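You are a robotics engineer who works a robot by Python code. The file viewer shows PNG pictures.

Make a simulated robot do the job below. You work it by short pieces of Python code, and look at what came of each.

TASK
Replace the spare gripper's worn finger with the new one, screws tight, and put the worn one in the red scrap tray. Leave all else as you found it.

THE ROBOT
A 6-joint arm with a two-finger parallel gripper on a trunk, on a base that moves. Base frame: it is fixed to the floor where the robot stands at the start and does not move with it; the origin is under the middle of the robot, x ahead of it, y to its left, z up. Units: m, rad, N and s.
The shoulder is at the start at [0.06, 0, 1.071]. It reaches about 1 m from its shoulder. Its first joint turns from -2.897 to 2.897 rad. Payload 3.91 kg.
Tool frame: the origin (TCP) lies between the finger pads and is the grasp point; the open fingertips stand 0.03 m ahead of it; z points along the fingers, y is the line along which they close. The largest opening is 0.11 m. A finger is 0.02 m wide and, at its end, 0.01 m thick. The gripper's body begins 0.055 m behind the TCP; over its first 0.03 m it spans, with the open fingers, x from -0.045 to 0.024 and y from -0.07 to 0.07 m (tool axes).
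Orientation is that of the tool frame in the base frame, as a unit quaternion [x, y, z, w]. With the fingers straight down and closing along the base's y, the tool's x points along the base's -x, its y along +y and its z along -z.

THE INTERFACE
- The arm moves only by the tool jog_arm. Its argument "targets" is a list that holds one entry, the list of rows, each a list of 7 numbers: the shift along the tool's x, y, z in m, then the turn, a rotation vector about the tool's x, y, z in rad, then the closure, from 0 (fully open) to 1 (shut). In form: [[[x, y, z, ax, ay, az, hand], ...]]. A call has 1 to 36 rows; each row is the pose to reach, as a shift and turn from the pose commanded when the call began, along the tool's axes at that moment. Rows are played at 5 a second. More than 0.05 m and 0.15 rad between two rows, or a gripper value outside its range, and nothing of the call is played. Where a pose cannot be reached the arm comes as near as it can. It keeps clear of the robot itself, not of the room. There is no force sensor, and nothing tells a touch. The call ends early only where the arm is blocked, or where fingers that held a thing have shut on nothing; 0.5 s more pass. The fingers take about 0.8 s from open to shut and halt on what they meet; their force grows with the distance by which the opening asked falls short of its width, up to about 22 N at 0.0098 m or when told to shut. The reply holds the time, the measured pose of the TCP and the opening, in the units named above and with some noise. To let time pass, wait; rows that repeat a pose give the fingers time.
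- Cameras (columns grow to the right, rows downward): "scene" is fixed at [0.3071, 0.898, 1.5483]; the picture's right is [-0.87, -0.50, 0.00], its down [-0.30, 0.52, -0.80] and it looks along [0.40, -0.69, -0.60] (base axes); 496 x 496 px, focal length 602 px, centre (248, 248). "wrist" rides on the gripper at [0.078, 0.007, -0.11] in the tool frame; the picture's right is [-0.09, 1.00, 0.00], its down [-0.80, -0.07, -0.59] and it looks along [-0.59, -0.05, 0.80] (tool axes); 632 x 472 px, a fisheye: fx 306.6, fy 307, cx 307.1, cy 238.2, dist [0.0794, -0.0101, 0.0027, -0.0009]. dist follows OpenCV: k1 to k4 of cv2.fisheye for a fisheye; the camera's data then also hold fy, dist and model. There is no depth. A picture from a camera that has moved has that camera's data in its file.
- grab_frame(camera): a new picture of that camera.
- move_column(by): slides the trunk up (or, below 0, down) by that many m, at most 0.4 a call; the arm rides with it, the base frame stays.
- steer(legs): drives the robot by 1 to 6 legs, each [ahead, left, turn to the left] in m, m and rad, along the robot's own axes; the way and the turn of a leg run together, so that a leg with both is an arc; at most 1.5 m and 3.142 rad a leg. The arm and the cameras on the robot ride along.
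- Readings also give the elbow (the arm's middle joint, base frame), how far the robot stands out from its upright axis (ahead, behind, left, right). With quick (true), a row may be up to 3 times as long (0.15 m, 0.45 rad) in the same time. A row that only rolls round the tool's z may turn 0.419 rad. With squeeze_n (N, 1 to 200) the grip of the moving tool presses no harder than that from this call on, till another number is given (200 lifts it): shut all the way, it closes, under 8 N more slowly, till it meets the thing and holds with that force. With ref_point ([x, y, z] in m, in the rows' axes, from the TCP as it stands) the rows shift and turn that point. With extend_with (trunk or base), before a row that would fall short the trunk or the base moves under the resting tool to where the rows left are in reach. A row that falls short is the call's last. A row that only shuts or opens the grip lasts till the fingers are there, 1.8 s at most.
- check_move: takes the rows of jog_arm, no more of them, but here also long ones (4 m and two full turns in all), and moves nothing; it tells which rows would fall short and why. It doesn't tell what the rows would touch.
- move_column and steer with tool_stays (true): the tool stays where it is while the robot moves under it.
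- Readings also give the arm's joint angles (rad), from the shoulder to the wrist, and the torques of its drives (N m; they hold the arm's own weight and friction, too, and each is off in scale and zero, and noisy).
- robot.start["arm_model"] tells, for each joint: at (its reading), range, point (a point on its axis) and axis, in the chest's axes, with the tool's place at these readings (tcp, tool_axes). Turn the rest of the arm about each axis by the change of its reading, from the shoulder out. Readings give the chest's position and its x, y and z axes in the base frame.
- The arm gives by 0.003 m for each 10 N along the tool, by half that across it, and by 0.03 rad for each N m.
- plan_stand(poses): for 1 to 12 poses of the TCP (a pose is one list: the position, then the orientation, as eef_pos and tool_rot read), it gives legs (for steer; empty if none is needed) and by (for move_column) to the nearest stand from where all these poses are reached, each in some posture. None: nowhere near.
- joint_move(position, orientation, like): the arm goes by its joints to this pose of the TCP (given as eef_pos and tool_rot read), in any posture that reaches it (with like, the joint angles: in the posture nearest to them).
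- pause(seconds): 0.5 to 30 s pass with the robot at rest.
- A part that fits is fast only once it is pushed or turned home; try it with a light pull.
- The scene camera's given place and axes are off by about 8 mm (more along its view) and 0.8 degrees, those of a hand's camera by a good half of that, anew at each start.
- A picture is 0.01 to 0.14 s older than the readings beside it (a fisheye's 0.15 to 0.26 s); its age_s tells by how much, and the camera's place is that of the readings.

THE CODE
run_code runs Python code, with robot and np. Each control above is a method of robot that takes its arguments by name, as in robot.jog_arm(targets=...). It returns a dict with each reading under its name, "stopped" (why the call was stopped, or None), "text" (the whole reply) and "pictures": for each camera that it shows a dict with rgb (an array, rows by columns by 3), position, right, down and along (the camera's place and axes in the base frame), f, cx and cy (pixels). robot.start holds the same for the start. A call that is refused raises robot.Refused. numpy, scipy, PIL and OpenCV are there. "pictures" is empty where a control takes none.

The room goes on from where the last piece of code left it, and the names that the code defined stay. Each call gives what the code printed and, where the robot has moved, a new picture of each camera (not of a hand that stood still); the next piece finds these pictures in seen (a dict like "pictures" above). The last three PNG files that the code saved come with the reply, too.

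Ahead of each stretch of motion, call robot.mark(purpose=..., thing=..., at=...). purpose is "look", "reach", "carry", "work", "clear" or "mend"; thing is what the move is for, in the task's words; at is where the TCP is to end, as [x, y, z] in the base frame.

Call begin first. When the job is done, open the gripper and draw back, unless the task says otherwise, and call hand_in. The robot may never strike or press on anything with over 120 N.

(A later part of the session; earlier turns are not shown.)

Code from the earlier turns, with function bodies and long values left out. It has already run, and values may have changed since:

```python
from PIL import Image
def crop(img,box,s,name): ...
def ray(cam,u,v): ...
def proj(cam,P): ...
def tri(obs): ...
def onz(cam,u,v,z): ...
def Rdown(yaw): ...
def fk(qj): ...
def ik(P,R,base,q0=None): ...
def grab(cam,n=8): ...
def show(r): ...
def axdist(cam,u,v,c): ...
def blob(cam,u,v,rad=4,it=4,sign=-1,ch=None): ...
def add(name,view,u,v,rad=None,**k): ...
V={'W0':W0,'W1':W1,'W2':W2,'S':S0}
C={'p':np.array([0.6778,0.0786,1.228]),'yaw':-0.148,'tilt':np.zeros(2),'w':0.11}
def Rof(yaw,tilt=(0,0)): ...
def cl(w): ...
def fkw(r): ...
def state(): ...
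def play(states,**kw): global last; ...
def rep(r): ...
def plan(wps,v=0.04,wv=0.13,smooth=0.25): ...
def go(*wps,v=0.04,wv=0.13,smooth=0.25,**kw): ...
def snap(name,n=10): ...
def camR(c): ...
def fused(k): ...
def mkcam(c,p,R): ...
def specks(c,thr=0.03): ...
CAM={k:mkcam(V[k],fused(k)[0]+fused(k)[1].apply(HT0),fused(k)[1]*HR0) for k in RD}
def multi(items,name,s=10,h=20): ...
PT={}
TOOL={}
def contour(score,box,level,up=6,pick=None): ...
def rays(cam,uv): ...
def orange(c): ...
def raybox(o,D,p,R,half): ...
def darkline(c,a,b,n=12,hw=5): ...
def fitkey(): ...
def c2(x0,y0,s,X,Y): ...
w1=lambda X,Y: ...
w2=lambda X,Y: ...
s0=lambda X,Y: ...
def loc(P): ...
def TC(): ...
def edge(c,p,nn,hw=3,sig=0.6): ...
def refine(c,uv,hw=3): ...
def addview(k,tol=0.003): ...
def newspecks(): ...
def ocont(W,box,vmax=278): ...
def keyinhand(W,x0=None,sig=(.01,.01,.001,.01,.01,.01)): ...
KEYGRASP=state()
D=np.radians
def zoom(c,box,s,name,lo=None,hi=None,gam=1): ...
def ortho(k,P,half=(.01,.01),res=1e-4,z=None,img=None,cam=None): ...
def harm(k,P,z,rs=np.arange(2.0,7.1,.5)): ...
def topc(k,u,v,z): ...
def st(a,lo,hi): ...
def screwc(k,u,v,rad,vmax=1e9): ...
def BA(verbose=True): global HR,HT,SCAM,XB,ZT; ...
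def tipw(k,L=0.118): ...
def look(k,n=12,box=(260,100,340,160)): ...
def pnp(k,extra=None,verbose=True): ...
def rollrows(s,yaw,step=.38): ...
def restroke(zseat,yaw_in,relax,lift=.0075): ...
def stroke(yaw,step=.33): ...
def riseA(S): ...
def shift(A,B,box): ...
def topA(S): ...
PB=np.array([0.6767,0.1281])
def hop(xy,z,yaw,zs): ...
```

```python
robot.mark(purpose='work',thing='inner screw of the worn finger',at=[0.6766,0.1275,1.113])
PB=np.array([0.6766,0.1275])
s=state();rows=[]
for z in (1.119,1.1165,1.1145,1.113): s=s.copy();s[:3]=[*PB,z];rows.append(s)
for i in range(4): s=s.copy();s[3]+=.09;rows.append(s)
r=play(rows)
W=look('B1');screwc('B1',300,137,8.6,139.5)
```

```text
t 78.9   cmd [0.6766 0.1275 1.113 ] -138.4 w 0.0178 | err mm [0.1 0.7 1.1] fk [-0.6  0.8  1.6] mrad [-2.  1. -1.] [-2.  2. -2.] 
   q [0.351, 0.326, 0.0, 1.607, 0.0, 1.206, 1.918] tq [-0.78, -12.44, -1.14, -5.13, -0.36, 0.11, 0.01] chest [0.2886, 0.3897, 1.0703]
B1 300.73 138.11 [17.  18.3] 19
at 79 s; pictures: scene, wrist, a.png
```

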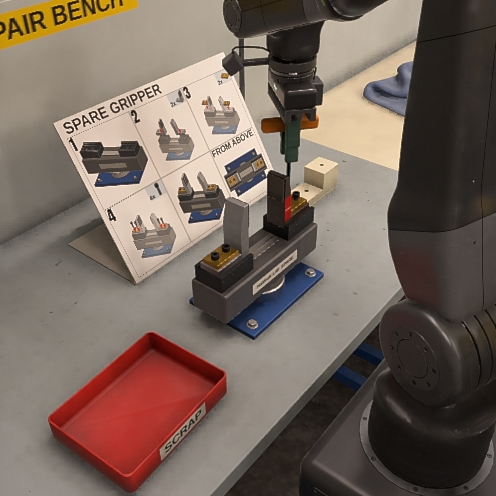

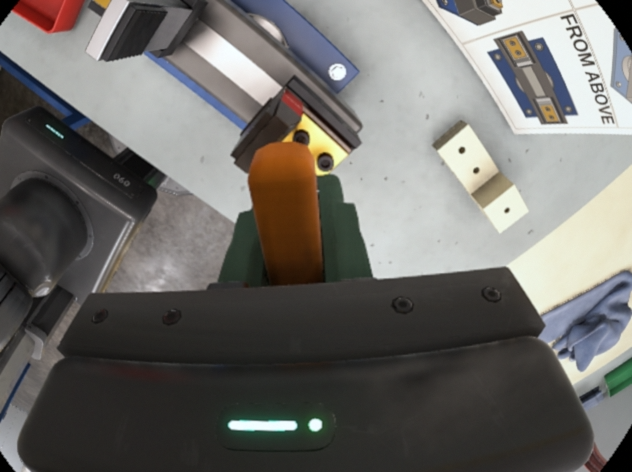

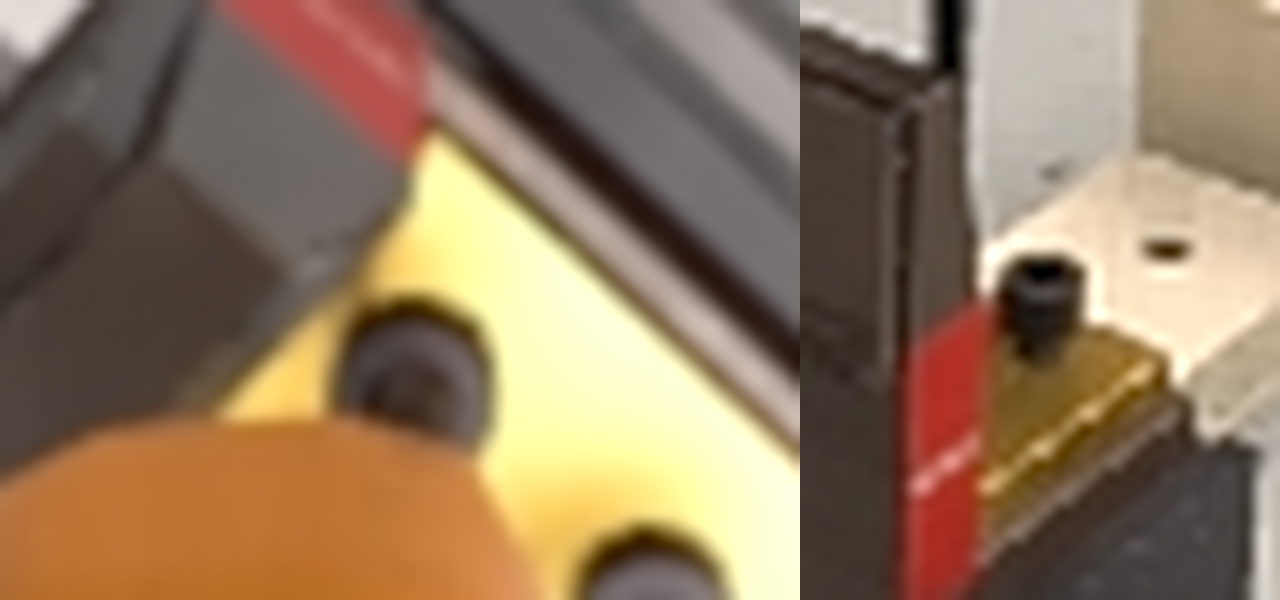

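```python
def zerr(r): return ((r['eef_pos'][2]+2*fkw(r)[0][2])/3-C['p'][2])*1e3
r=stroke(D(140));SB=[grab('scene',3)]
for z in (1.1142,1.1153,1.1163,1.1173):
    r=restroke(z,D(-163),D(-3))
    if r['stopped'] or zerr(r)>2.8: print('not seated',zerr(r));break
    r=stroke(D(140));SB.append(grab('scene',3));print('   shift',shift(SB[-2],SB[-1],(270,112,315,165)))
    if r['stopped']: break
W=look('B2')
```

```text
t 82.7   cmd [0.6766 0.1275 1.113 ] 140.0 w 0.0178 | err mm [-1.1  0.5  2.9] fk [-1.1  1.   2.4] mrad [-2.  0. -2.] [-1.  1. -6.] 
   q [0.353, 0.325, 0.0, 1.606, 0.002, 1.208, -2.939] tq [-0.39, -11.49, -1.32, -4.74, -0.93, 0.11, 0.09] chest [0.2885, 0.39, 1.0704]
t 87.1   cmd [0.6766 0.1275 1.1142] -163.0 w 0.0178 | err mm [-1.2 -0.8  2.2] fk [-0.3  0.1  1.7] mrad [3. 7. 6.] [2. 5. 5.] 
   q [0.354, 0.328, 0.0, 1.6, 0.003, 1.216, 2.337] tq [-0.93, -12.67, -1.14, -5.51, -0.99, 0.2, 0.04] chest [0.2888, 0.3897, 1.0704]
t 91.3   cmd [0.6766 0.1275 1.1142] 140.0 w 0.0178 | err mm [-1.   0.1  2. ] fk [-0.5  0.2  2.8] mrad [5. 4. 2.] [ 2.  4. -0.] 
   q [0.354, 0.326, 0.0, 1.599, 0.003, 1.218, -2.946] tq [0.16, -11.97, -1.25, -5.62, -0.98, 0.1, 0.0] chest [0.2887, 0.3897, 1.0703]
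   shift [ 0.035 -0.772 -0.002]
t 95.7   cmd [0.6766 0.1275 1.1153] -163.0 w 0.0178 | err mm [-1.   0.4  0.8] fk [-0.3  0.3  1.5] mrad [1. 4. 4.] [1. 3. 3.] 
   q [0.353, 0.326, 0.0, 1.6, 0.002, 1.216, 2.34] tq [0.03, -12.07, -1.17, -5.71, -0.96, -0.03, 0.05] chest [0.2887, 0.3897, 1.0704]
t 99.9   cmd [0.6766 0.1275 1.1153] 140.0 w 0.0178 | err mm [-1.3 -0.4  2.5] fk [-0.6  0.6  2.4] mrad [1. 3. 8.] [0. 3. 8.] 
   q [0.353, 0.325, 0.0, 1.599, 0.002, 1.218, -2.953] tq [-0.13, -10.88, -1.07, -4.99, -0.85, 0.04, 0.02] chest [0.2885, 0.3899, 1.0704]
   shift [-0.051 -0.382  0.001]
t 104.4   cmd [0.6766 0.1275 1.1163] -163.0 w 0.0178 | err mm [-1.6 -0.6  1.5] fk [-0.4  0.6  1.6] mrad [3. 3. 0.] [ 2. -1.  2.] 
   q [0.354, 0.323, 0.0, 1.6, 0.005, 1.216, 2.339] tq [-1.08, -12.59, -1.21, -5.55, -0.97, 0.09, 0.05] chest [0.2887, 0.3897, 1.0704]
t 108.7   cmd [0.6766 0.1275 1.1163] 140.0 w 0.0178 | err mm [-0.5  1.   2.7] fk [-0.9  0.5  2.7] mrad [ 5.  4. 10.] [ 1.  3. 11.] 
   q [0.354, 0.323, 0.0, 1.597, 0.003, 1.222, -2.957] tq [0.11, -11.07, -1.08, -4.93, -0.76, 0.1, 0.05] chest [0.2885, 0.3899, 1.0703]
   shift [ 0.104 -0.638  0.001]
t 113.0   cmd [0.6766 0.1275 1.1173] -163.0 w 0.0178 | err mm [-0.6  1.3  1.7] fk [-1.   0.9  1.4] mrad [-1.  2.  4.] [1. 2. 6.] 
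   q [0.353, 0.321, 0.0, 1.6, 0.003, 1.22, 2.337] tq [-0.35, -12.79, -1.32, -5.35, -0.85, 0.14, -0.02] chest [0.2888, 0.3896, 1.0704]
t 117.2   cmd [0.6766 0.1275 1.1173] 140.0 w 0.0178 | err mm [-0.9 -0.4  1.6] fk [-1.   0.9  2.6] mrad [-1. -0.  7.] [-1. -1.  6.] 
   q [0.353, 0.319, 0.0, 1.599, 0.003, 1.22, -2.951] tq [-0.56, -11.34, -1.36, -5.1, -0.99, 0.36, 0.02] chest [0.2886, 0.3897, 1.0703]
   shift [ 0.243 -0.419  0.001]
at 117 s; pictures: scene, wrist, a.png
```

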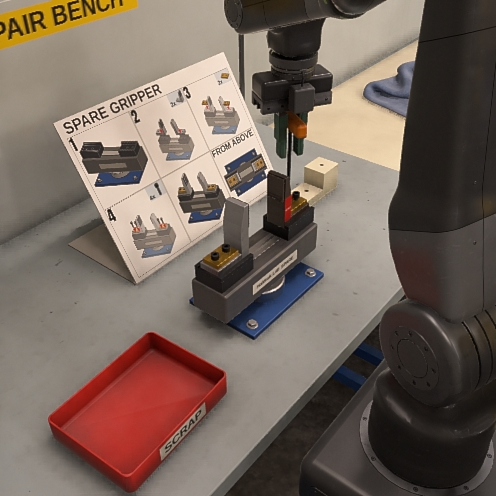

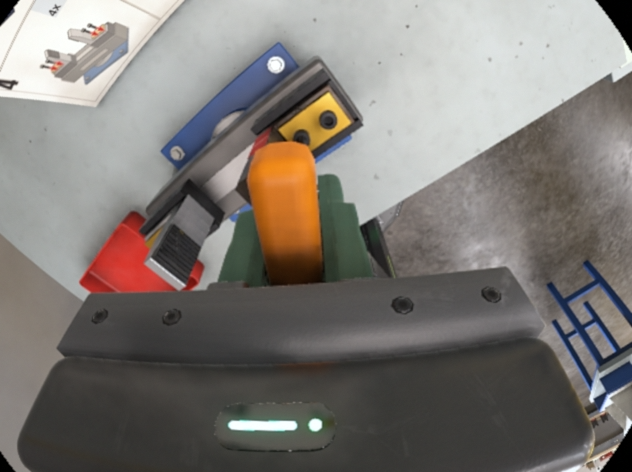

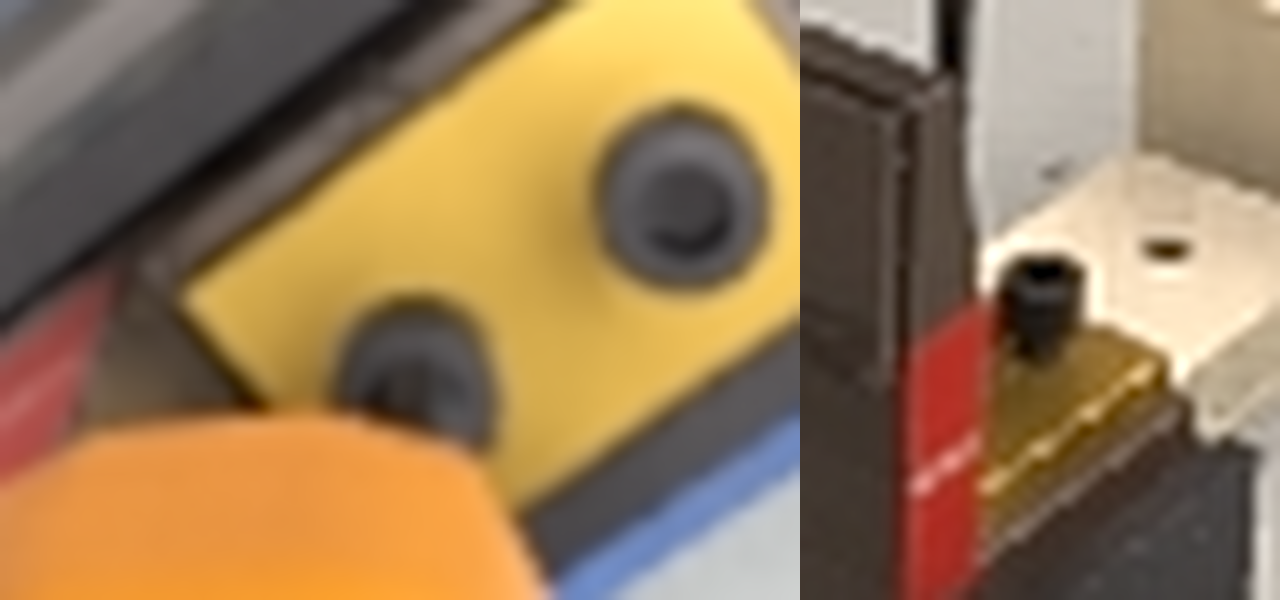

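```python
robot.mark(purpose='carry',thing='hex key',at=[float(x) for x in KEYGRASP[:3]])
kx,ky=KEYGRASP[:2]
r=go(dict(z=1.128,yaw=D(137),v=.008),dict(z=1.15,v=.02),dict(p=[.70,0.03,1.15],yaw=D(115)),dict(p=[kx,ky,1.075],yaw=KEYGRASP[3],tilt=KEYGRASP[4:6]),dict(z=1.046,v=.02),dict(z=1.042,v=.003))
W=snap('K1');pnp('K1');print('tip-hole',(tipw('K1')[0]-PT['kh'])*1e3)
Image.fromarray(np.hstack([zoom(W,(270,105,330,165),10,None,0,255),zoom(V['SK1'],(302,130,342,180),12,None,0,255)])).save('a.png')
```

```text
t 121.5   cmd [ 0.7336 -0.1489  1.042 ] 81.2 w 0.0178 | err mm [ 1.3 -0.1 -0.1] fk [1.4 1.2 0.4] mrad [ 4.  2. -2.] [ 3.  1. -1.] 
   q [0.693, 0.913, 0.0, 0.869, 0.002, 1.356, -2.258] tq [-0.74, -25.51, -1.19, -6.29, -1.29, 0.26, 0.04] chest [0.2897, 0.3892, 1.0701]
K1 n 32 rms 0.61 vs cmd [ 0.3 -0.5  0.2  4.8  1.8 -0.3]
tip-hole [ 1.12598518 -0.89722805  4.72374826]
at 121 s; pictures: scene, wrist, a.png
```

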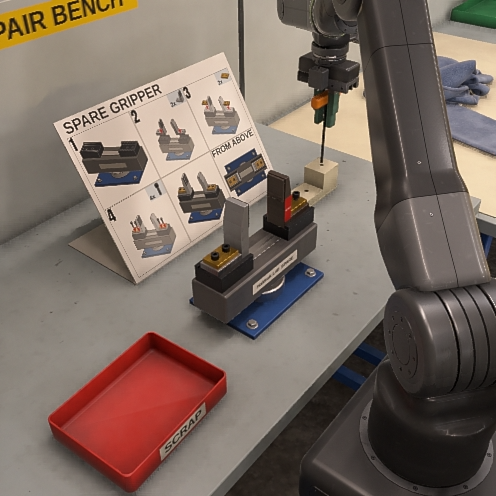

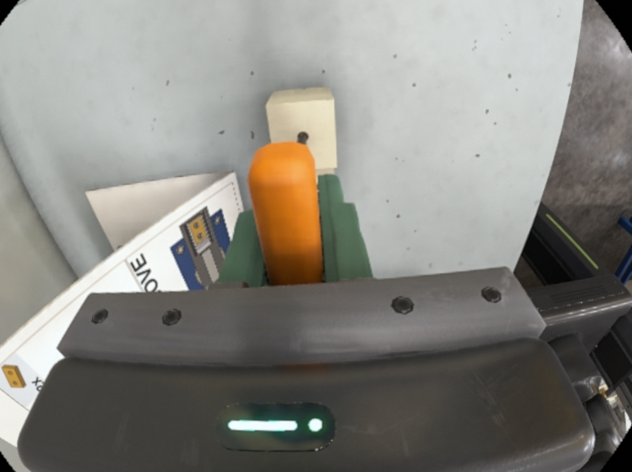

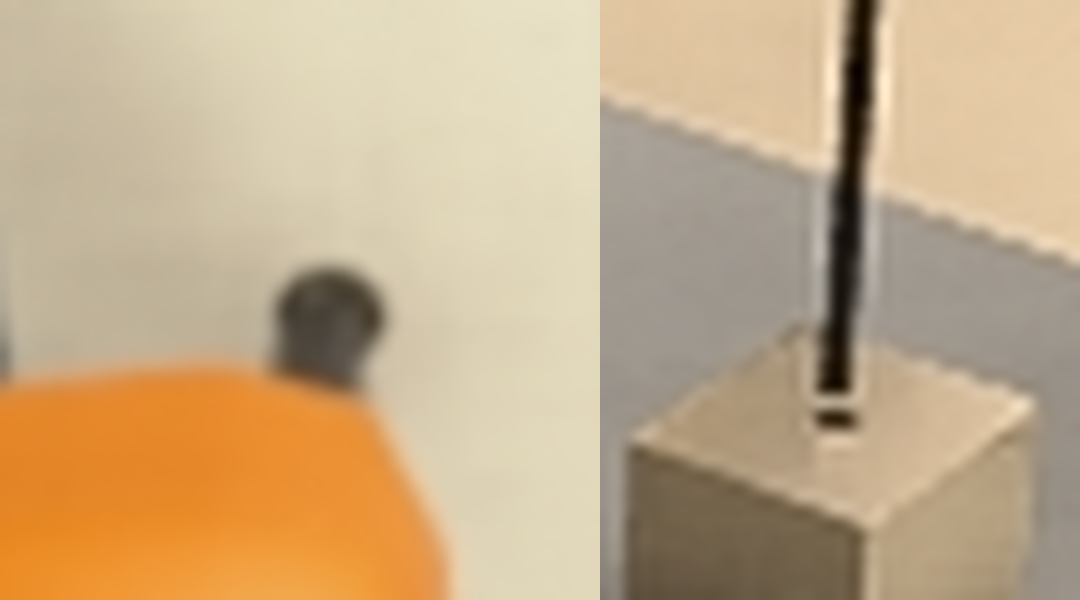

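```python
kx2,ky2=kx-.0012,ky+.0006
r=go(dict(p=[kx2,ky2,1.040],n=1),dict(z=1.032,v=.003),smooth=.1)
if zerr(r)<2.2:
    r=go(dict(p=[kx2+.0006,ky2,0.9835],v=.012),smooth=.2)
```

```text
t 122.9   cmd [ 0.7324 -0.1483  1.032 ] 81.2 w 0.0178 | err mm [-0.9 -0.7 -0.4] fk [-0.4  2.  -0.5] mrad [ 1. -0. -2.] [ 2.  0. -1.] 
   q [0.695, 0.915, 0.0, 0.897, 0.002, 1.325, -2.26] tq [-0.47, -24.84, -1.16, -6.5, -1.38, 0.58, 0.1] chest [0.2898, 0.3891, 1.0701]
t 124.5   cmd [ 0.733  -0.1483  0.9835] 81.2 w 0.0178 | err mm [-0.9  0.3 -0.7] fk [-0.6  1.9 -0.7] mrad [ 4. -0. -2.] [ 3.  0. -1.] 
   q [0.695, 0.967, 0.0, 0.942, 0.003, 1.229, -2.26] tq [-0.4, -25.82, -1.12, -5.83, -1.34, 0.47, 0.07] chest [0.2898, 0.3891, 1.0701]
at 124 s; pictures: scene, wrist
```

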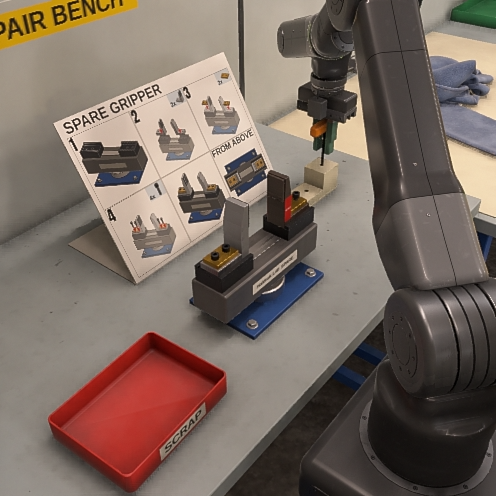

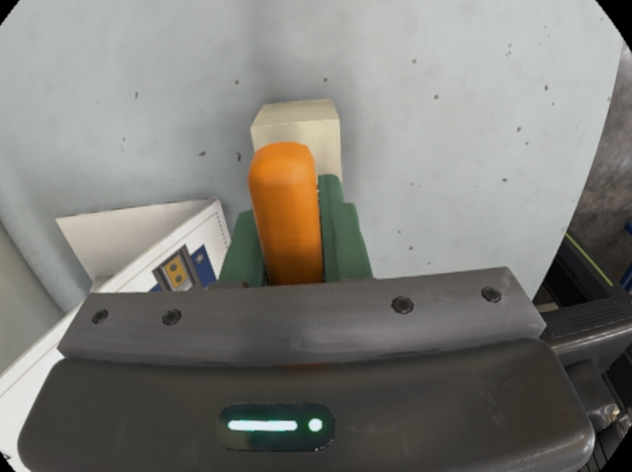

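```python
robot.mark(purpose='clear',thing='hex key',at=[0.733,-0.148,1.075])
s=state();s[6]=.034;r=play([s])
robot.mark(purpose='reach',thing='clamp plate with the two screws',at=[0.6748,0.1155,1.019])
r=go(dict(z=1.085,w=.042,v=.03),dict(p=[0.6748,0.105,1.085],yaw=D(81),tilt=(-.001,-.003)),dict(p=[0.6748,0.1155,1.05],v=.02),dict(z=1.045,v=.003))
W=snap('P0',16);addview('P0')
zoom(W,(220,70,390,250),7,'a.png',0,240,.8);zoom(V['SP0'],(255,150,335,250),10,'b.png',0,230,.7)
```

```text
t 125.2   cmd [ 0.733  -0.1483  0.9835] 81.2 w 0.0333 | err mm [-0.7  0.1 -0.7] fk [-0.4  1.5 -0.9] mrad [ 4.  2. -2.] [ 3.  0. -1.] 
   q [0.695, 0.969, 0.0, 0.939, 0.003, 1.23, -2.26] tq [-0.36, -24.89, -1.34, -6.04, -1.22, 0.32, 0.04] chest [0.2896, 0.3893, 1.0701]
t 129.5   cmd [0.6748 0.1155 1.045 ] 81.0 w 0.0415 | err mm [-0.7  0.  -0.5] fk [ 0.1  1.5 -0.7] mrad [ 4. -0.  1.] [3. 2. 4.] 
   q [0.379, 0.435, 0.0, 1.689, 0.003, 1.018, -1.946] tq [0.01, -14.53, -1.36, -5.33, -1.07, 0.24, 0.03] chest [0.2893, 0.3899, 1.07]
P0 matched 7 off [-0.1  0.2  0. ]
at 130 s; pictures: scene, wrist, a.png, b.png
```

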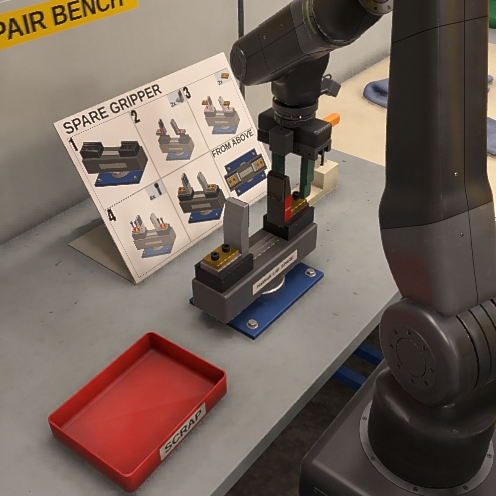

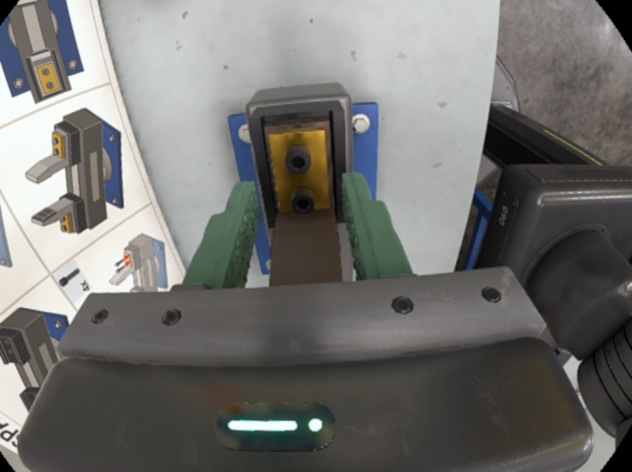

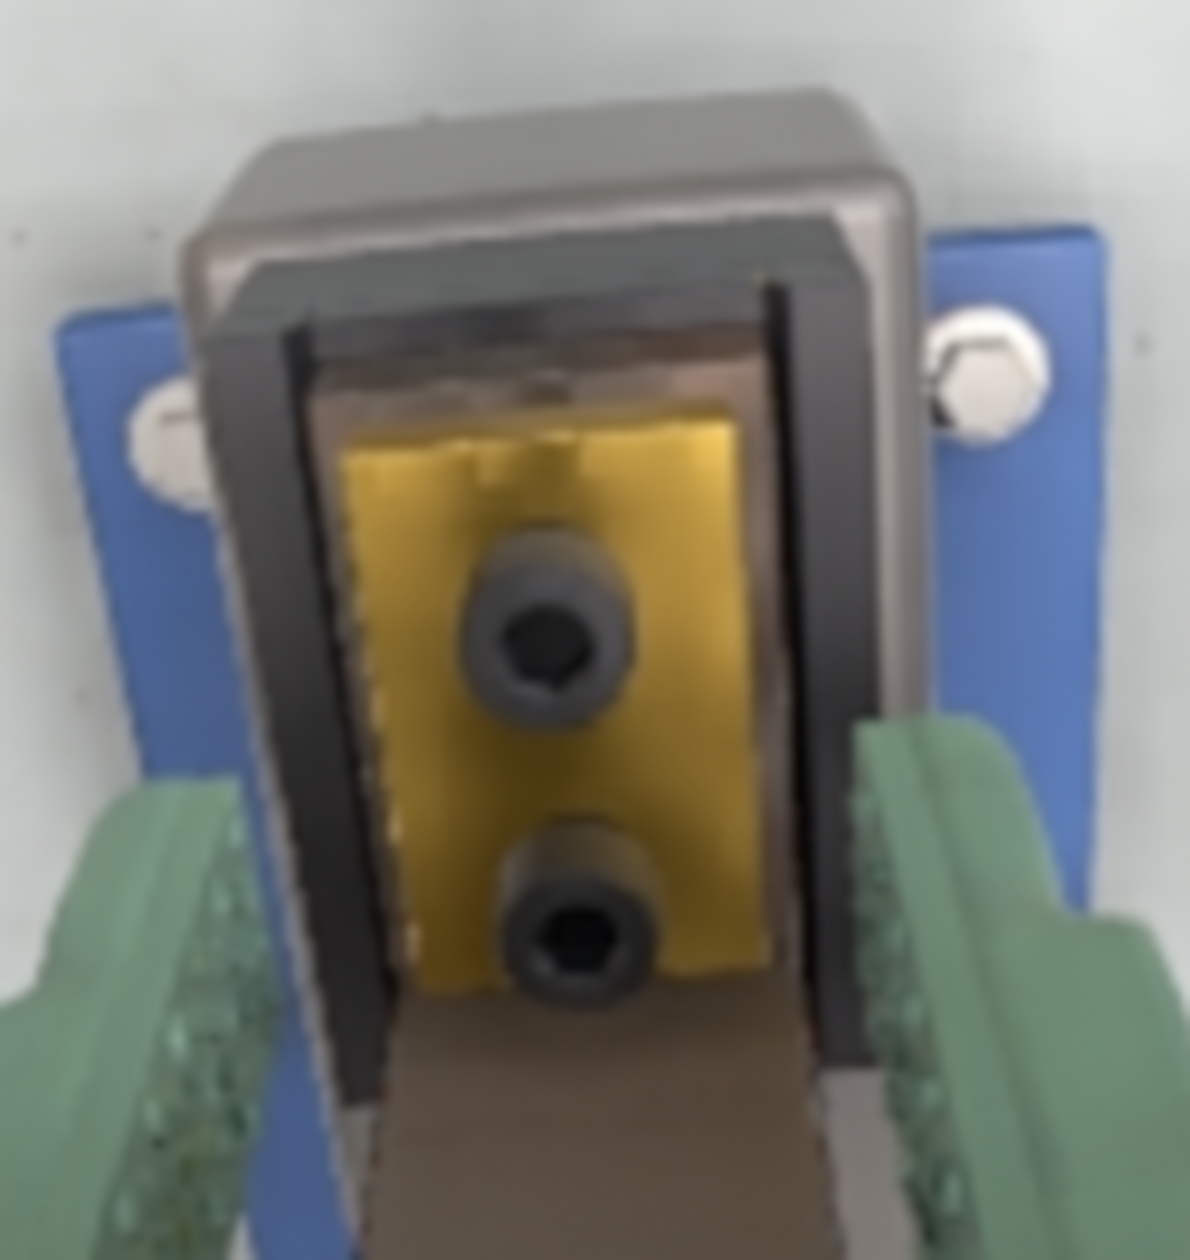

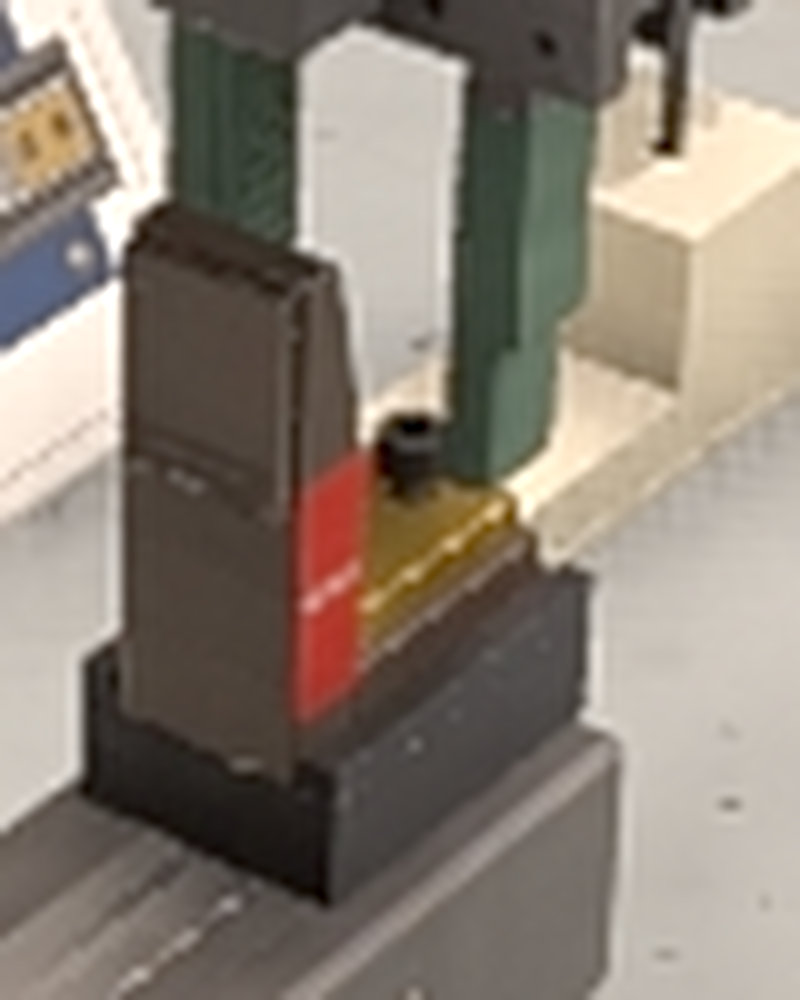

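```python
add('b1','P0',360.3,123,12,sign=1,ch=0)
p0=lambda X,Y:c2(220,70,7,X,Y);w8=lambda X,Y:c2(250,95,12,X,Y);sp=lambda X,Y:c2(255,150,10,X,Y);w7=lambda X,Y:c2(200,0,5,X,Y);s8=lambda X,Y:c2(270,160,16,X,Y)
BA()
for n,o in dict(
 pl_far_out_top=[('P0',p0(340,462)),('W8',w8(850,352)),('W7',w7(418,280)),('W2',w2(192,605))],
 pl_near_out_top=[('P0',p0(738,423)),('S',s8(575,637)),('W7',w7(235,286)),('W2',w2(177,335))],
 pl_far_out_bot=[('P0',p0(346,438)),('W8',w8(853,325))],
 pl_near_out_bot=[('P0',p0(733,400)),('S',s8(580,690))],
 pl_near_in_top=[('P0',p0(771,965)),('W8',w8(3,422)),('W2',w2(632,303))],
 pl_far_in_top=[('P0',p0(416,992)),('W8',w8(188,12)),('W2',w2(638,577))],
 foot_far_out_top=[('P0',p0(303,398)),('W8',w8(905,292)),('W7',w7(440,296))],
 foot_near_out_top=[('P0',p0(770,352)),('S',s8(615,692)),('W2',w2(148,298))],
 foot_near_out_bot=[('P0',p0(760,320)),('S',s8(615,770))],
 rail_near_out=[('P0',p0(866,280)),('S',s8(712,765)),('W7',w7(180,323))],
 rail_near_in=[('P0',p0(880,1066)),('S',sp(333,775)),('W2',w2(793,180))],
 rail_far_in=[('P0',p0(343,1105)),('S',sp(84,665))],
 rail_far_out=[('P0',p0(203,342)),('W8',w8(1008,180)),('W7',w7(497,308))],
 screwA_top=[('P0',p0(548,645)),('S',sp(410,431))],
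 ).items():
    P,e=tri([(CAM[k],*p) for k,p in o]);print(n,loc(P),e)
print(loc(onz(CAM['P0'],*p0(548,645),1.0065)),loc(onz(CAM['P0'],*p0(579,937),1.0065)),loc(TOOL['P0'][0]))
```

```text
x [-5.5  2.6  5.  -3.   4.8  3.4 -1.3 -4.  -3.1 -0.6 -4.1  8.5 -0.9 -0.6 -0.2  0.8] ZT 0.8591128886509528
{'W0': 0.75, 'W1': 0.68, 'W2': 0.5, 'W3': 0.51, 'W4': 0.52, 'W5': 0.48, 'W6': 0.39, 'W7': 0.62, 'W8': 0.43, 'P0': 0.98, 'S': 0.74, 'tip': 0.48, 'z': 0.12, 'pr': 0.74, 'pose': 0.99}
W3 vs cmd [ 0.7 -1.2 -0.6  1.8  4.4 -3.6]
W4 vs cmd [-0.8  2.4  0.2  5.   5.7 -3.3]
W5 vs cmd [-0.4 -0.1 -0.  -0.9  0.5 -1. ]
W6 vs cmd [-0.9  0.5 -0.2  3.   3.1 -1. ]
W7 vs cmd [-0.4  0.5  0.7  3.7 -0.3 15.8]
W8 vs cmd [ 0.  -0.1  0.9 -3.6  3.2  0.7]
P0 vs cmd [-0.3  0.7  0.9  2.6  2.2  1.5]
{'sA': [0.6725, 0.1031, 0.9973], 'sB': [0.6766, 0.1279, 0.998], 'h1': [0.7418, -0.0966, 0.8811], 'h2': [0.7476, -0.059, 0.8809], 'n1': [1.0691, 0.5127, 0.8705], 'n2': [1.0792, 0.5377, 0.8698], 'kh': [0.7336, -0.1484, 0.9193], 'b1': [0.6228, 0.1324, 0.8711], 'b2': [0.6492, 0.295, 0.8716], 'b3': [0.7275, 0.1166, 0.8701]}
pl_far_out_top [ 14.7 -11.4 993.7] [0.0003, 0.0004, 0.0001, 0.0006]
pl_near_out_top [-14.5 -10.9 991.8] [0.001, 0.0013, 0.0004, 0.0005]
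pl_far_out_bot [ 14.8 -11.3 987.3] [0.0002, 0.0002]
pl_near_out_bot [-15.  -10.4 985.3] [0.0006, 0.0006]
pl_near_in_top [-15.2  36.5 992.8] [0.0004, 0.0008, 0.0007]
pl_far_in_top [ 15.1  36.7 992.9] [0.0002, 0.0005, 0.0007]
foot_far_out_top [ 17.9 -14.1 984.6] [0.0001, 0.0004, 0.0005]
foot_near_out_top [-17.7 -13.8 984.4] [0.001, 0.001, 0.0002]
foot_near_out_bot [-17.9 -13.9 974.5] [0.0007, 0.0007]
rail_near_out [-27.1 -17.6 977.1] [0.0, 0.0002, 0.0002]
rail_near_in [-26.2  58.1 977.4] [0.0002, 0.0001, 0.0002]
rail_far_in [ 26.1  57.8 977.3] [0.0005, 0.0005]
rail_far_out [ 26.7 -17.5 976.7] [0.0001, 0.0002, 0.0002]
screwA_top [  -0.1    0.6 1005.1] [0.0003, 0.0003]
[  -0.4   -0.1 1006.5] [  -0.3   24.3 1006.5] [  -0.    13.2 1045.9]
at 130 s; pictures: none, as the robot has not moved
```

```python
r=go(dict(p=[0.6748,0.1151,1.019],w=.04,v=.012),dict(z=1.0162,v=.003),smooth=.15)
s=state();s[6]=0;r=play([s])
W=snap('P1',16);pnp('P1');print(loc(TOOL['P1'][0]))
zoom(W,(220,80,390,260),6,'a.png',0,240,.8);zoom(V['SP1'],(255,150,335,250),8,'b.png',0,230,.7)
```

```text
t 130.8   cmd [0.6748 0.1151 1.0162] 81.0 w 0.0415 | err mm [-1.   0.8 -1.1] fk [-0.1  1.6 -0.7] mrad [2. 1. 1.] [2. 1. 5.] 
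   q [0.38, 0.482, 0.0, 1.723, 0.003, 0.935, -1.948] tq [-0.52, -15.57, -1.1, -4.75, -1.08, 0.25, 0.05] chest [0.2894, 0.3899, 1.07]
t 131.9   cmd [0.6748 0.1151 1.0162] 81.0 w 0.0296 | err mm [-1.1  0.7 -0.7] fk [ 0.   1.1 -0.1] mrad [1. 3. 1.] [2. 1. 3.] 
   q [0.38, 0.482, 0.0, 1.721, 0.002, 0.937, -1.946] tq [-0.38, -14.48, -1.23, -4.74, -0.67, 0.26, 0.0] chest [0.2892, 0.3899, 1.07]
P1 n 6 rms 0.96 vs cmd [-0.8  0.1  1.   0.3  2.7  1.8]
[  -0.4   12.2 1017.2]
at 132 s; pictures: scene, wrist, a.png, b.png
```

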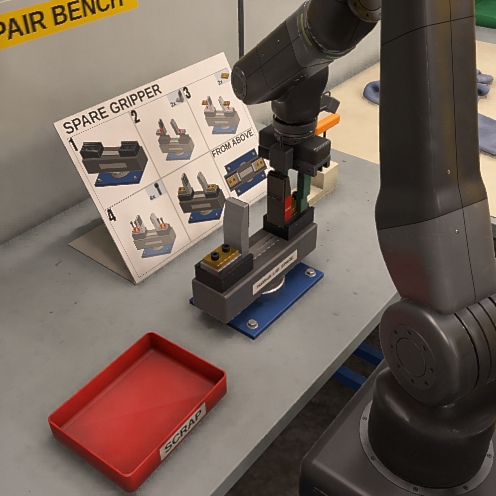

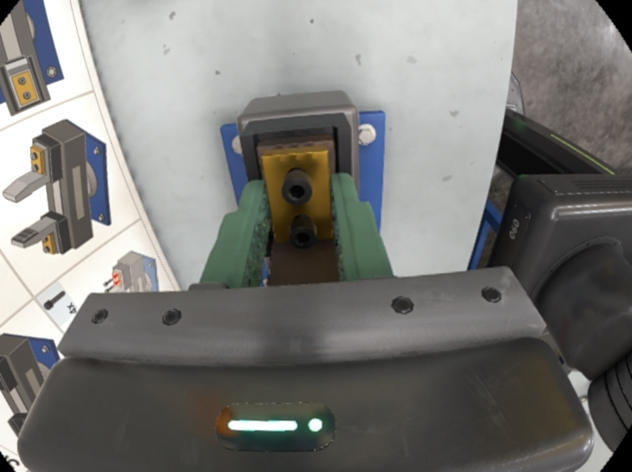

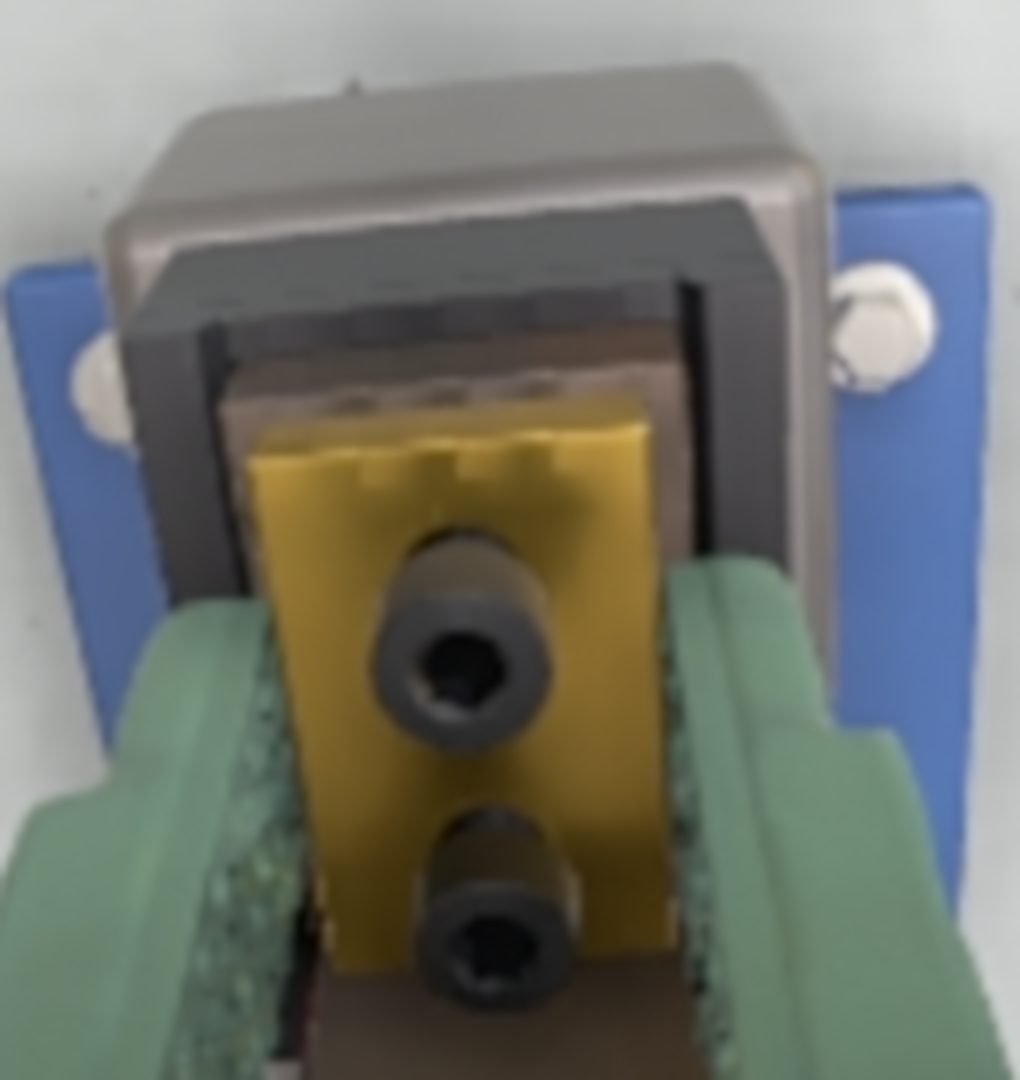

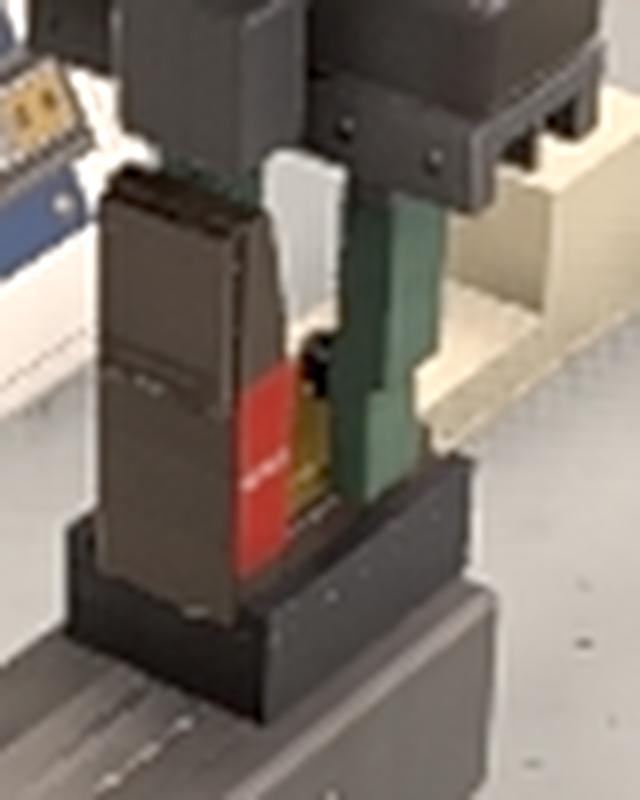

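```python
PLGRASP=state()
robot.mark(purpose='carry',thing='clamp plate with the two screws',at=[1.074,0.525,0.903])
r=go(dict(dp=[0,0,.009]),v=.003,smooth=.15)
W=snap('P2',10)
zoom(W,(220,80,390,260),6,'a.png',0,240,.8);zoom(V['SP2'],(255,150,335,250),8,'b.png',0,230,.7)
```

```text
t 133.2   cmd [0.6748 0.1151 1.0252] 81.0 w 0.0296 | err mm [ 0.1 -0.1  0. ] fk [-0.   1.3 -0.9] mrad [1. 3. 1.] [3. 3. 5.] 
   q [0.38, 0.468, 0.0, 1.712, 0.002, 0.962, -1.948] tq [-0.35, -15.63, -1.32, -4.86, -1.12, 0.3, 0.03] chest [0.2894, 0.3899, 1.07]
at 133 s; pictures: scene, wrist, a.png, b.png
```

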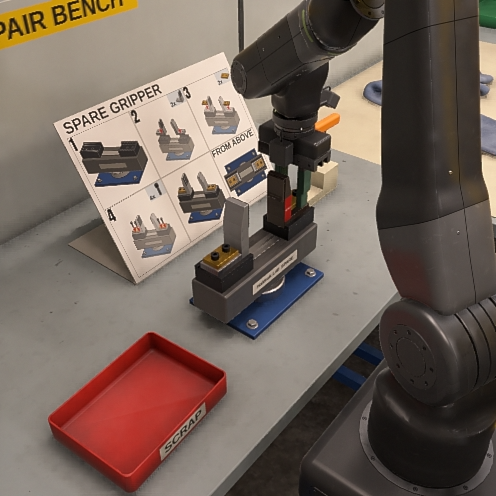

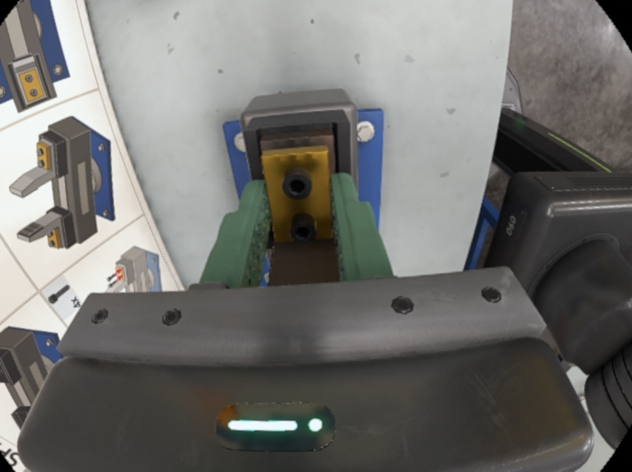

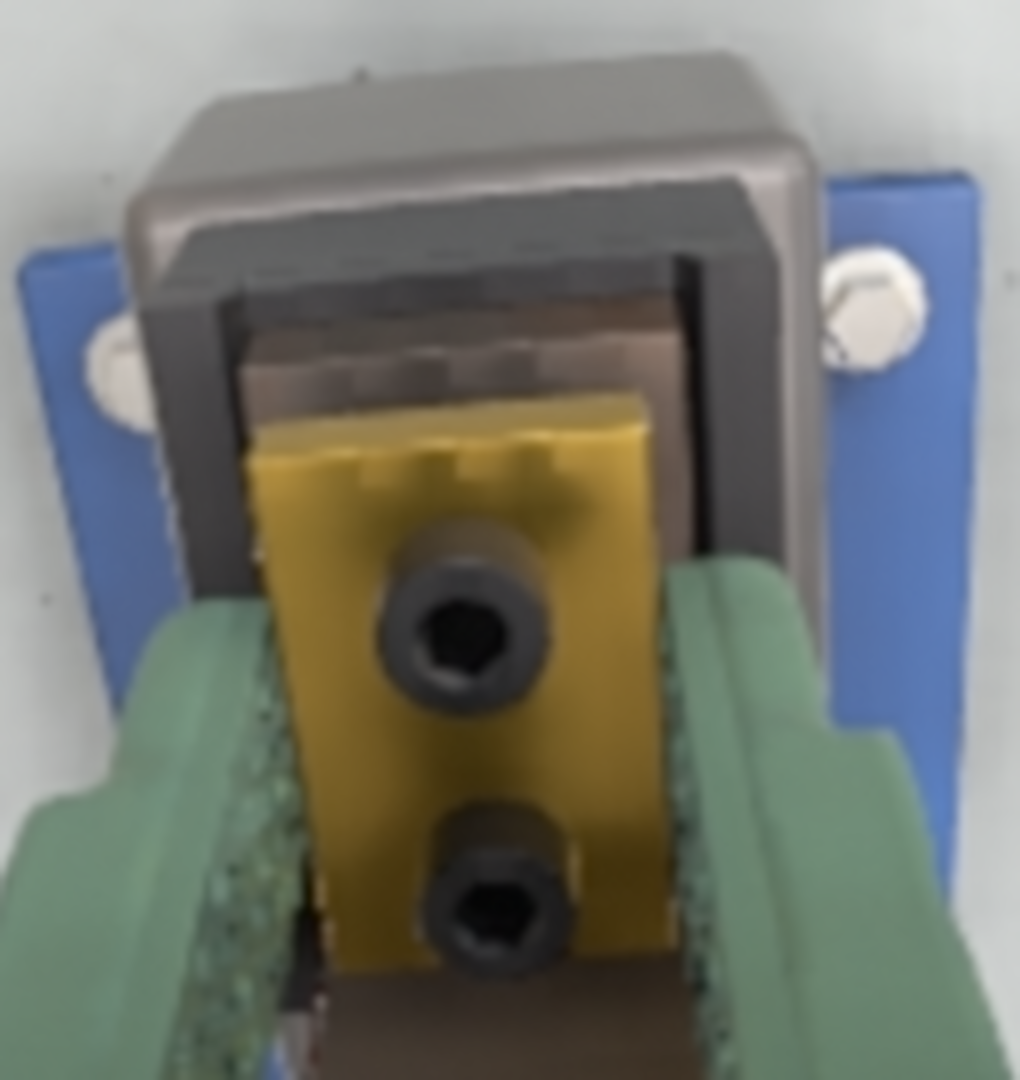

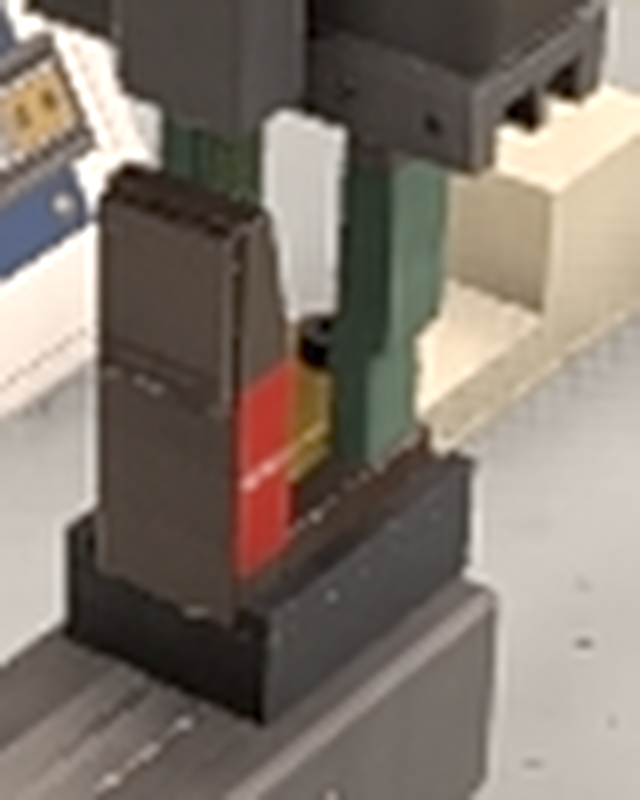

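```python
r=go(dict(z=1.055,v=.009),dict(dp=[0,-.004,.02],v=.02),dict(p=[.745,.11,1.085],v=.03),dict(p=[.785,.30,1.075],yaw=D(77)))
W=snap('P3',10);V['SP3']=grab('scene',6)
u,v=proj(SCAM,C['p']-[0,0,.03]).astype(int);print(u,v)
zoom(W,(220,80,390,260),6,'a.png',0,240,.8);zoom(V['SP3'],(u-35,v-35,u+35,v+35),14,'b.png',0,230,.7)
```

```text
t 136.7   cmd [0.785 0.3   1.075] 77.0 w 0.0296 | err mm [0.9 0.  1. ] fk [-0.2  2.   2.4] mrad [ 2.  1. -4.] [ 0.  1. -3.] 
   q [-0.115, 0.435, 0.0, 1.583, 0.0, 1.121, -1.374] tq [0.09, -15.31, -1.17, -6.16, -1.37, 0.31, 0.04] chest [0.2891, 0.3896, 1.0722]
171 211
at 137 s; pictures: scene, wrist, a.png, b.png
```

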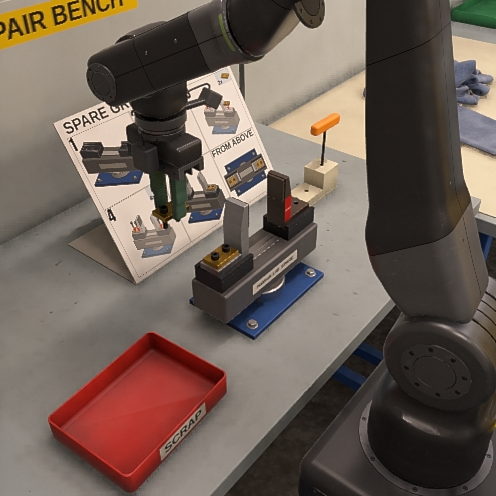

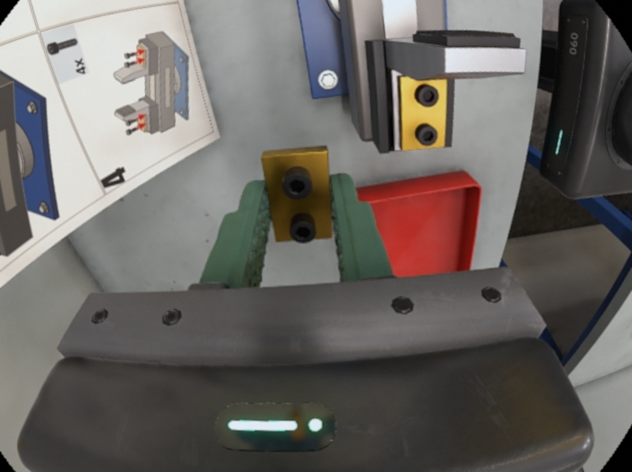

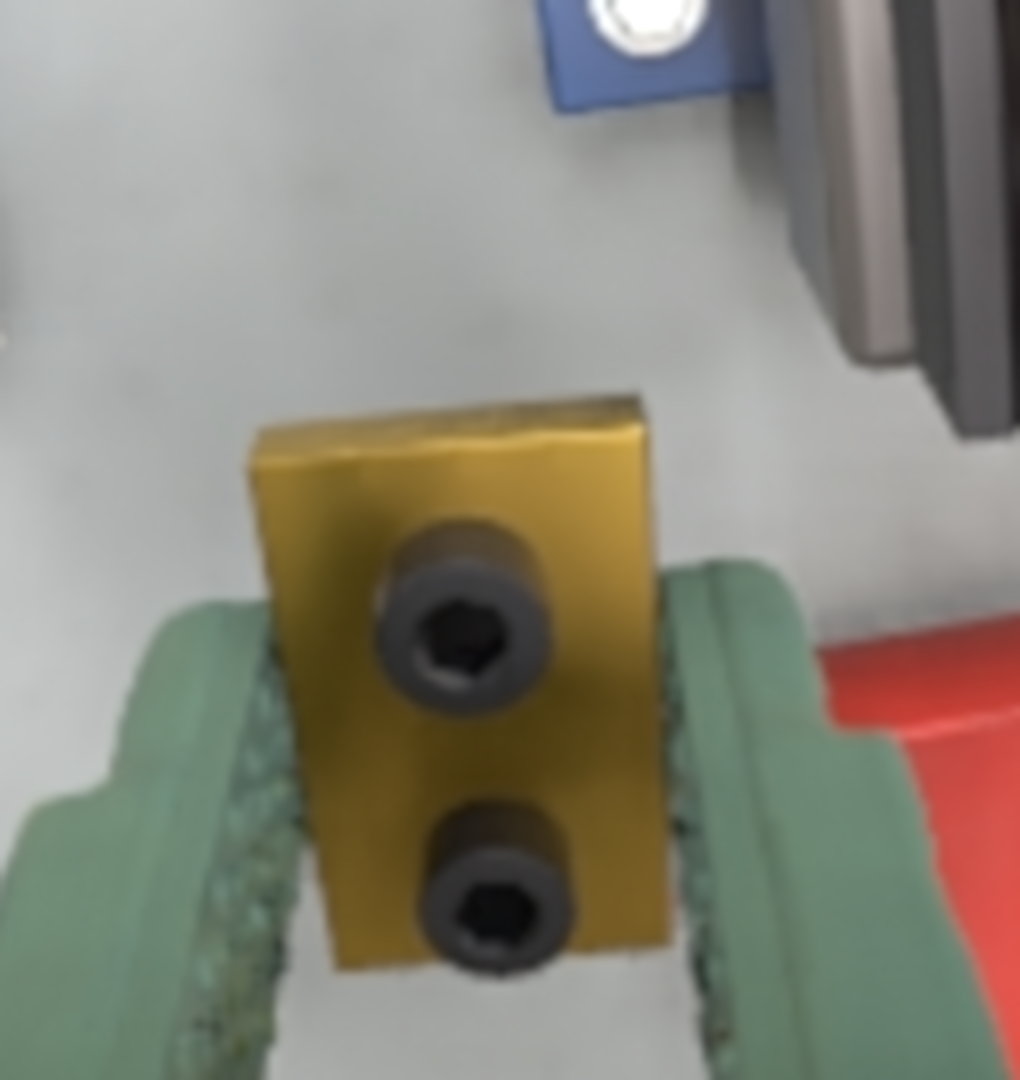

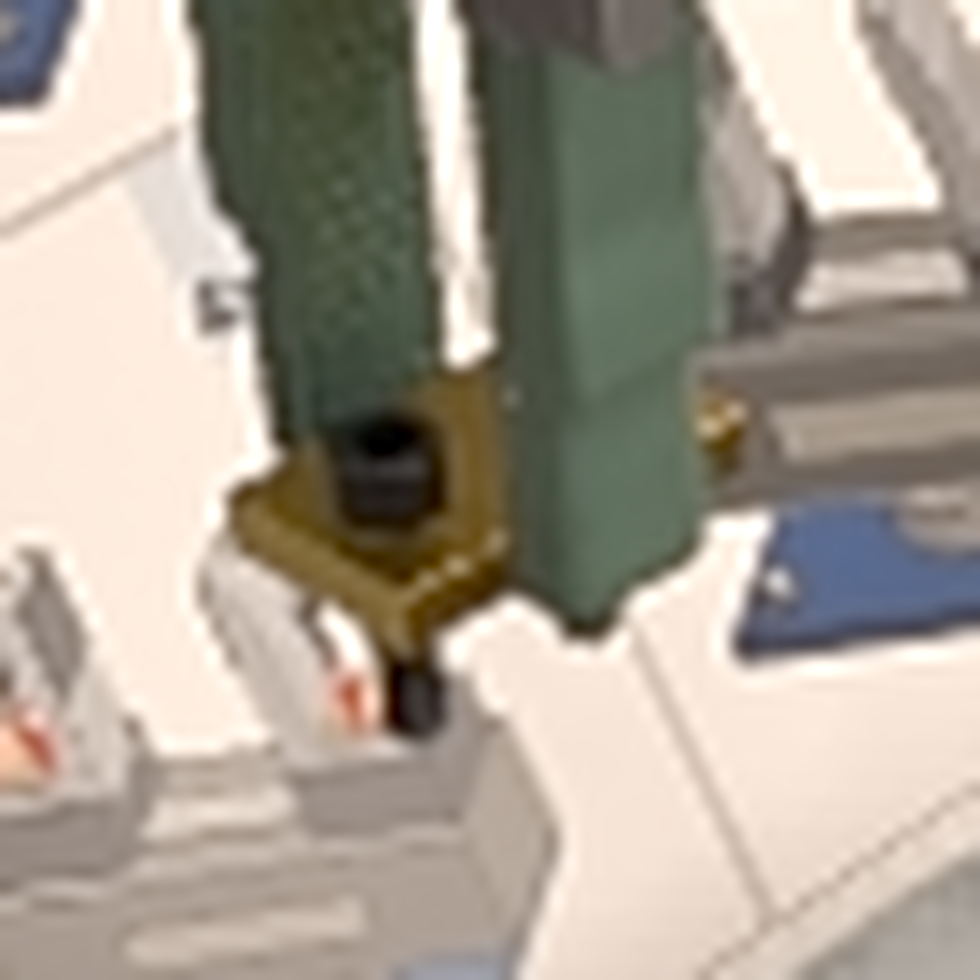

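```python
pnp('P3');p,R=TOOL['P3']
p3=lambda X,Y:c2(220,80,6,X,Y);s3=lambda X,Y:c2(136,176,14,X,Y)
top=tri([(CAM['P3'],*p3(497,912)),(SCAM,*s3(388,440))]);print(top,R.inv().apply(top[0]-p))
print('tip',axdist(SCAM,*s3(415,718),top[0][:2]))
def intool(u,v,z): o,d=ray(TC(),u,v);return o+d*(z-o[2])/d[2]
zp=TOOL['P1'][0][2]-0.9928
print('plate top z in tool',zp,[ (intool(*p3(*a),zp)*1e3).round(1) for a in [(249,465),(649,425),(672,944),(334,970)]])
print('heads',[(intool(*p3(*a),zp-.008)*1e3).round(1) for a in [(463,637),(497,912)]])
def rowsfor(states):
    R0=Rof(C['yaw'],C['tilt']);return [[*map(float,R0.inv().apply(s[:3]-C['p'])),*map(float,(R0.inv()*Rof(s[3],s[4:6])).as_rotvec()),cl(s[6])] for s in states]
st_=plan([dict(p=[.86,.44,1.06]),dict(p=[1.055,.49,.97],yaw=D(68)),dict(p=[1.074,.525,.9]),dict(p=[1.09,.565,1.02])])
print(robot.check_move(targets=[rowsfor(st_)])['text'])
```

```text
P3 n 2 rms 0.58 vs cmd [-0.5  2.1  1.9  1.1  1.5  1.3]
(array([0.7873, 0.3151, 1.0607]), [0.0001, 0.0001]) [-0.01328802  0.00024839  0.01616284]
tip (array([0.788, 0.315, 1.025]), np.float64(0.001))
plate top z in tool 0.024358804155252156 [array([ 23.4, -14.8,  24.4]), array([23.7, 15.1, 24.4]), array([-23.9,  14.6,  24.4]), array([-24. , -15.3,  24.4])]
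heads [array([11.5,  0.2, 16.4]), array([-13.4,   0.3,  16.4])]
every row is in reach
at 137 s; pictures: scene, wrist
```

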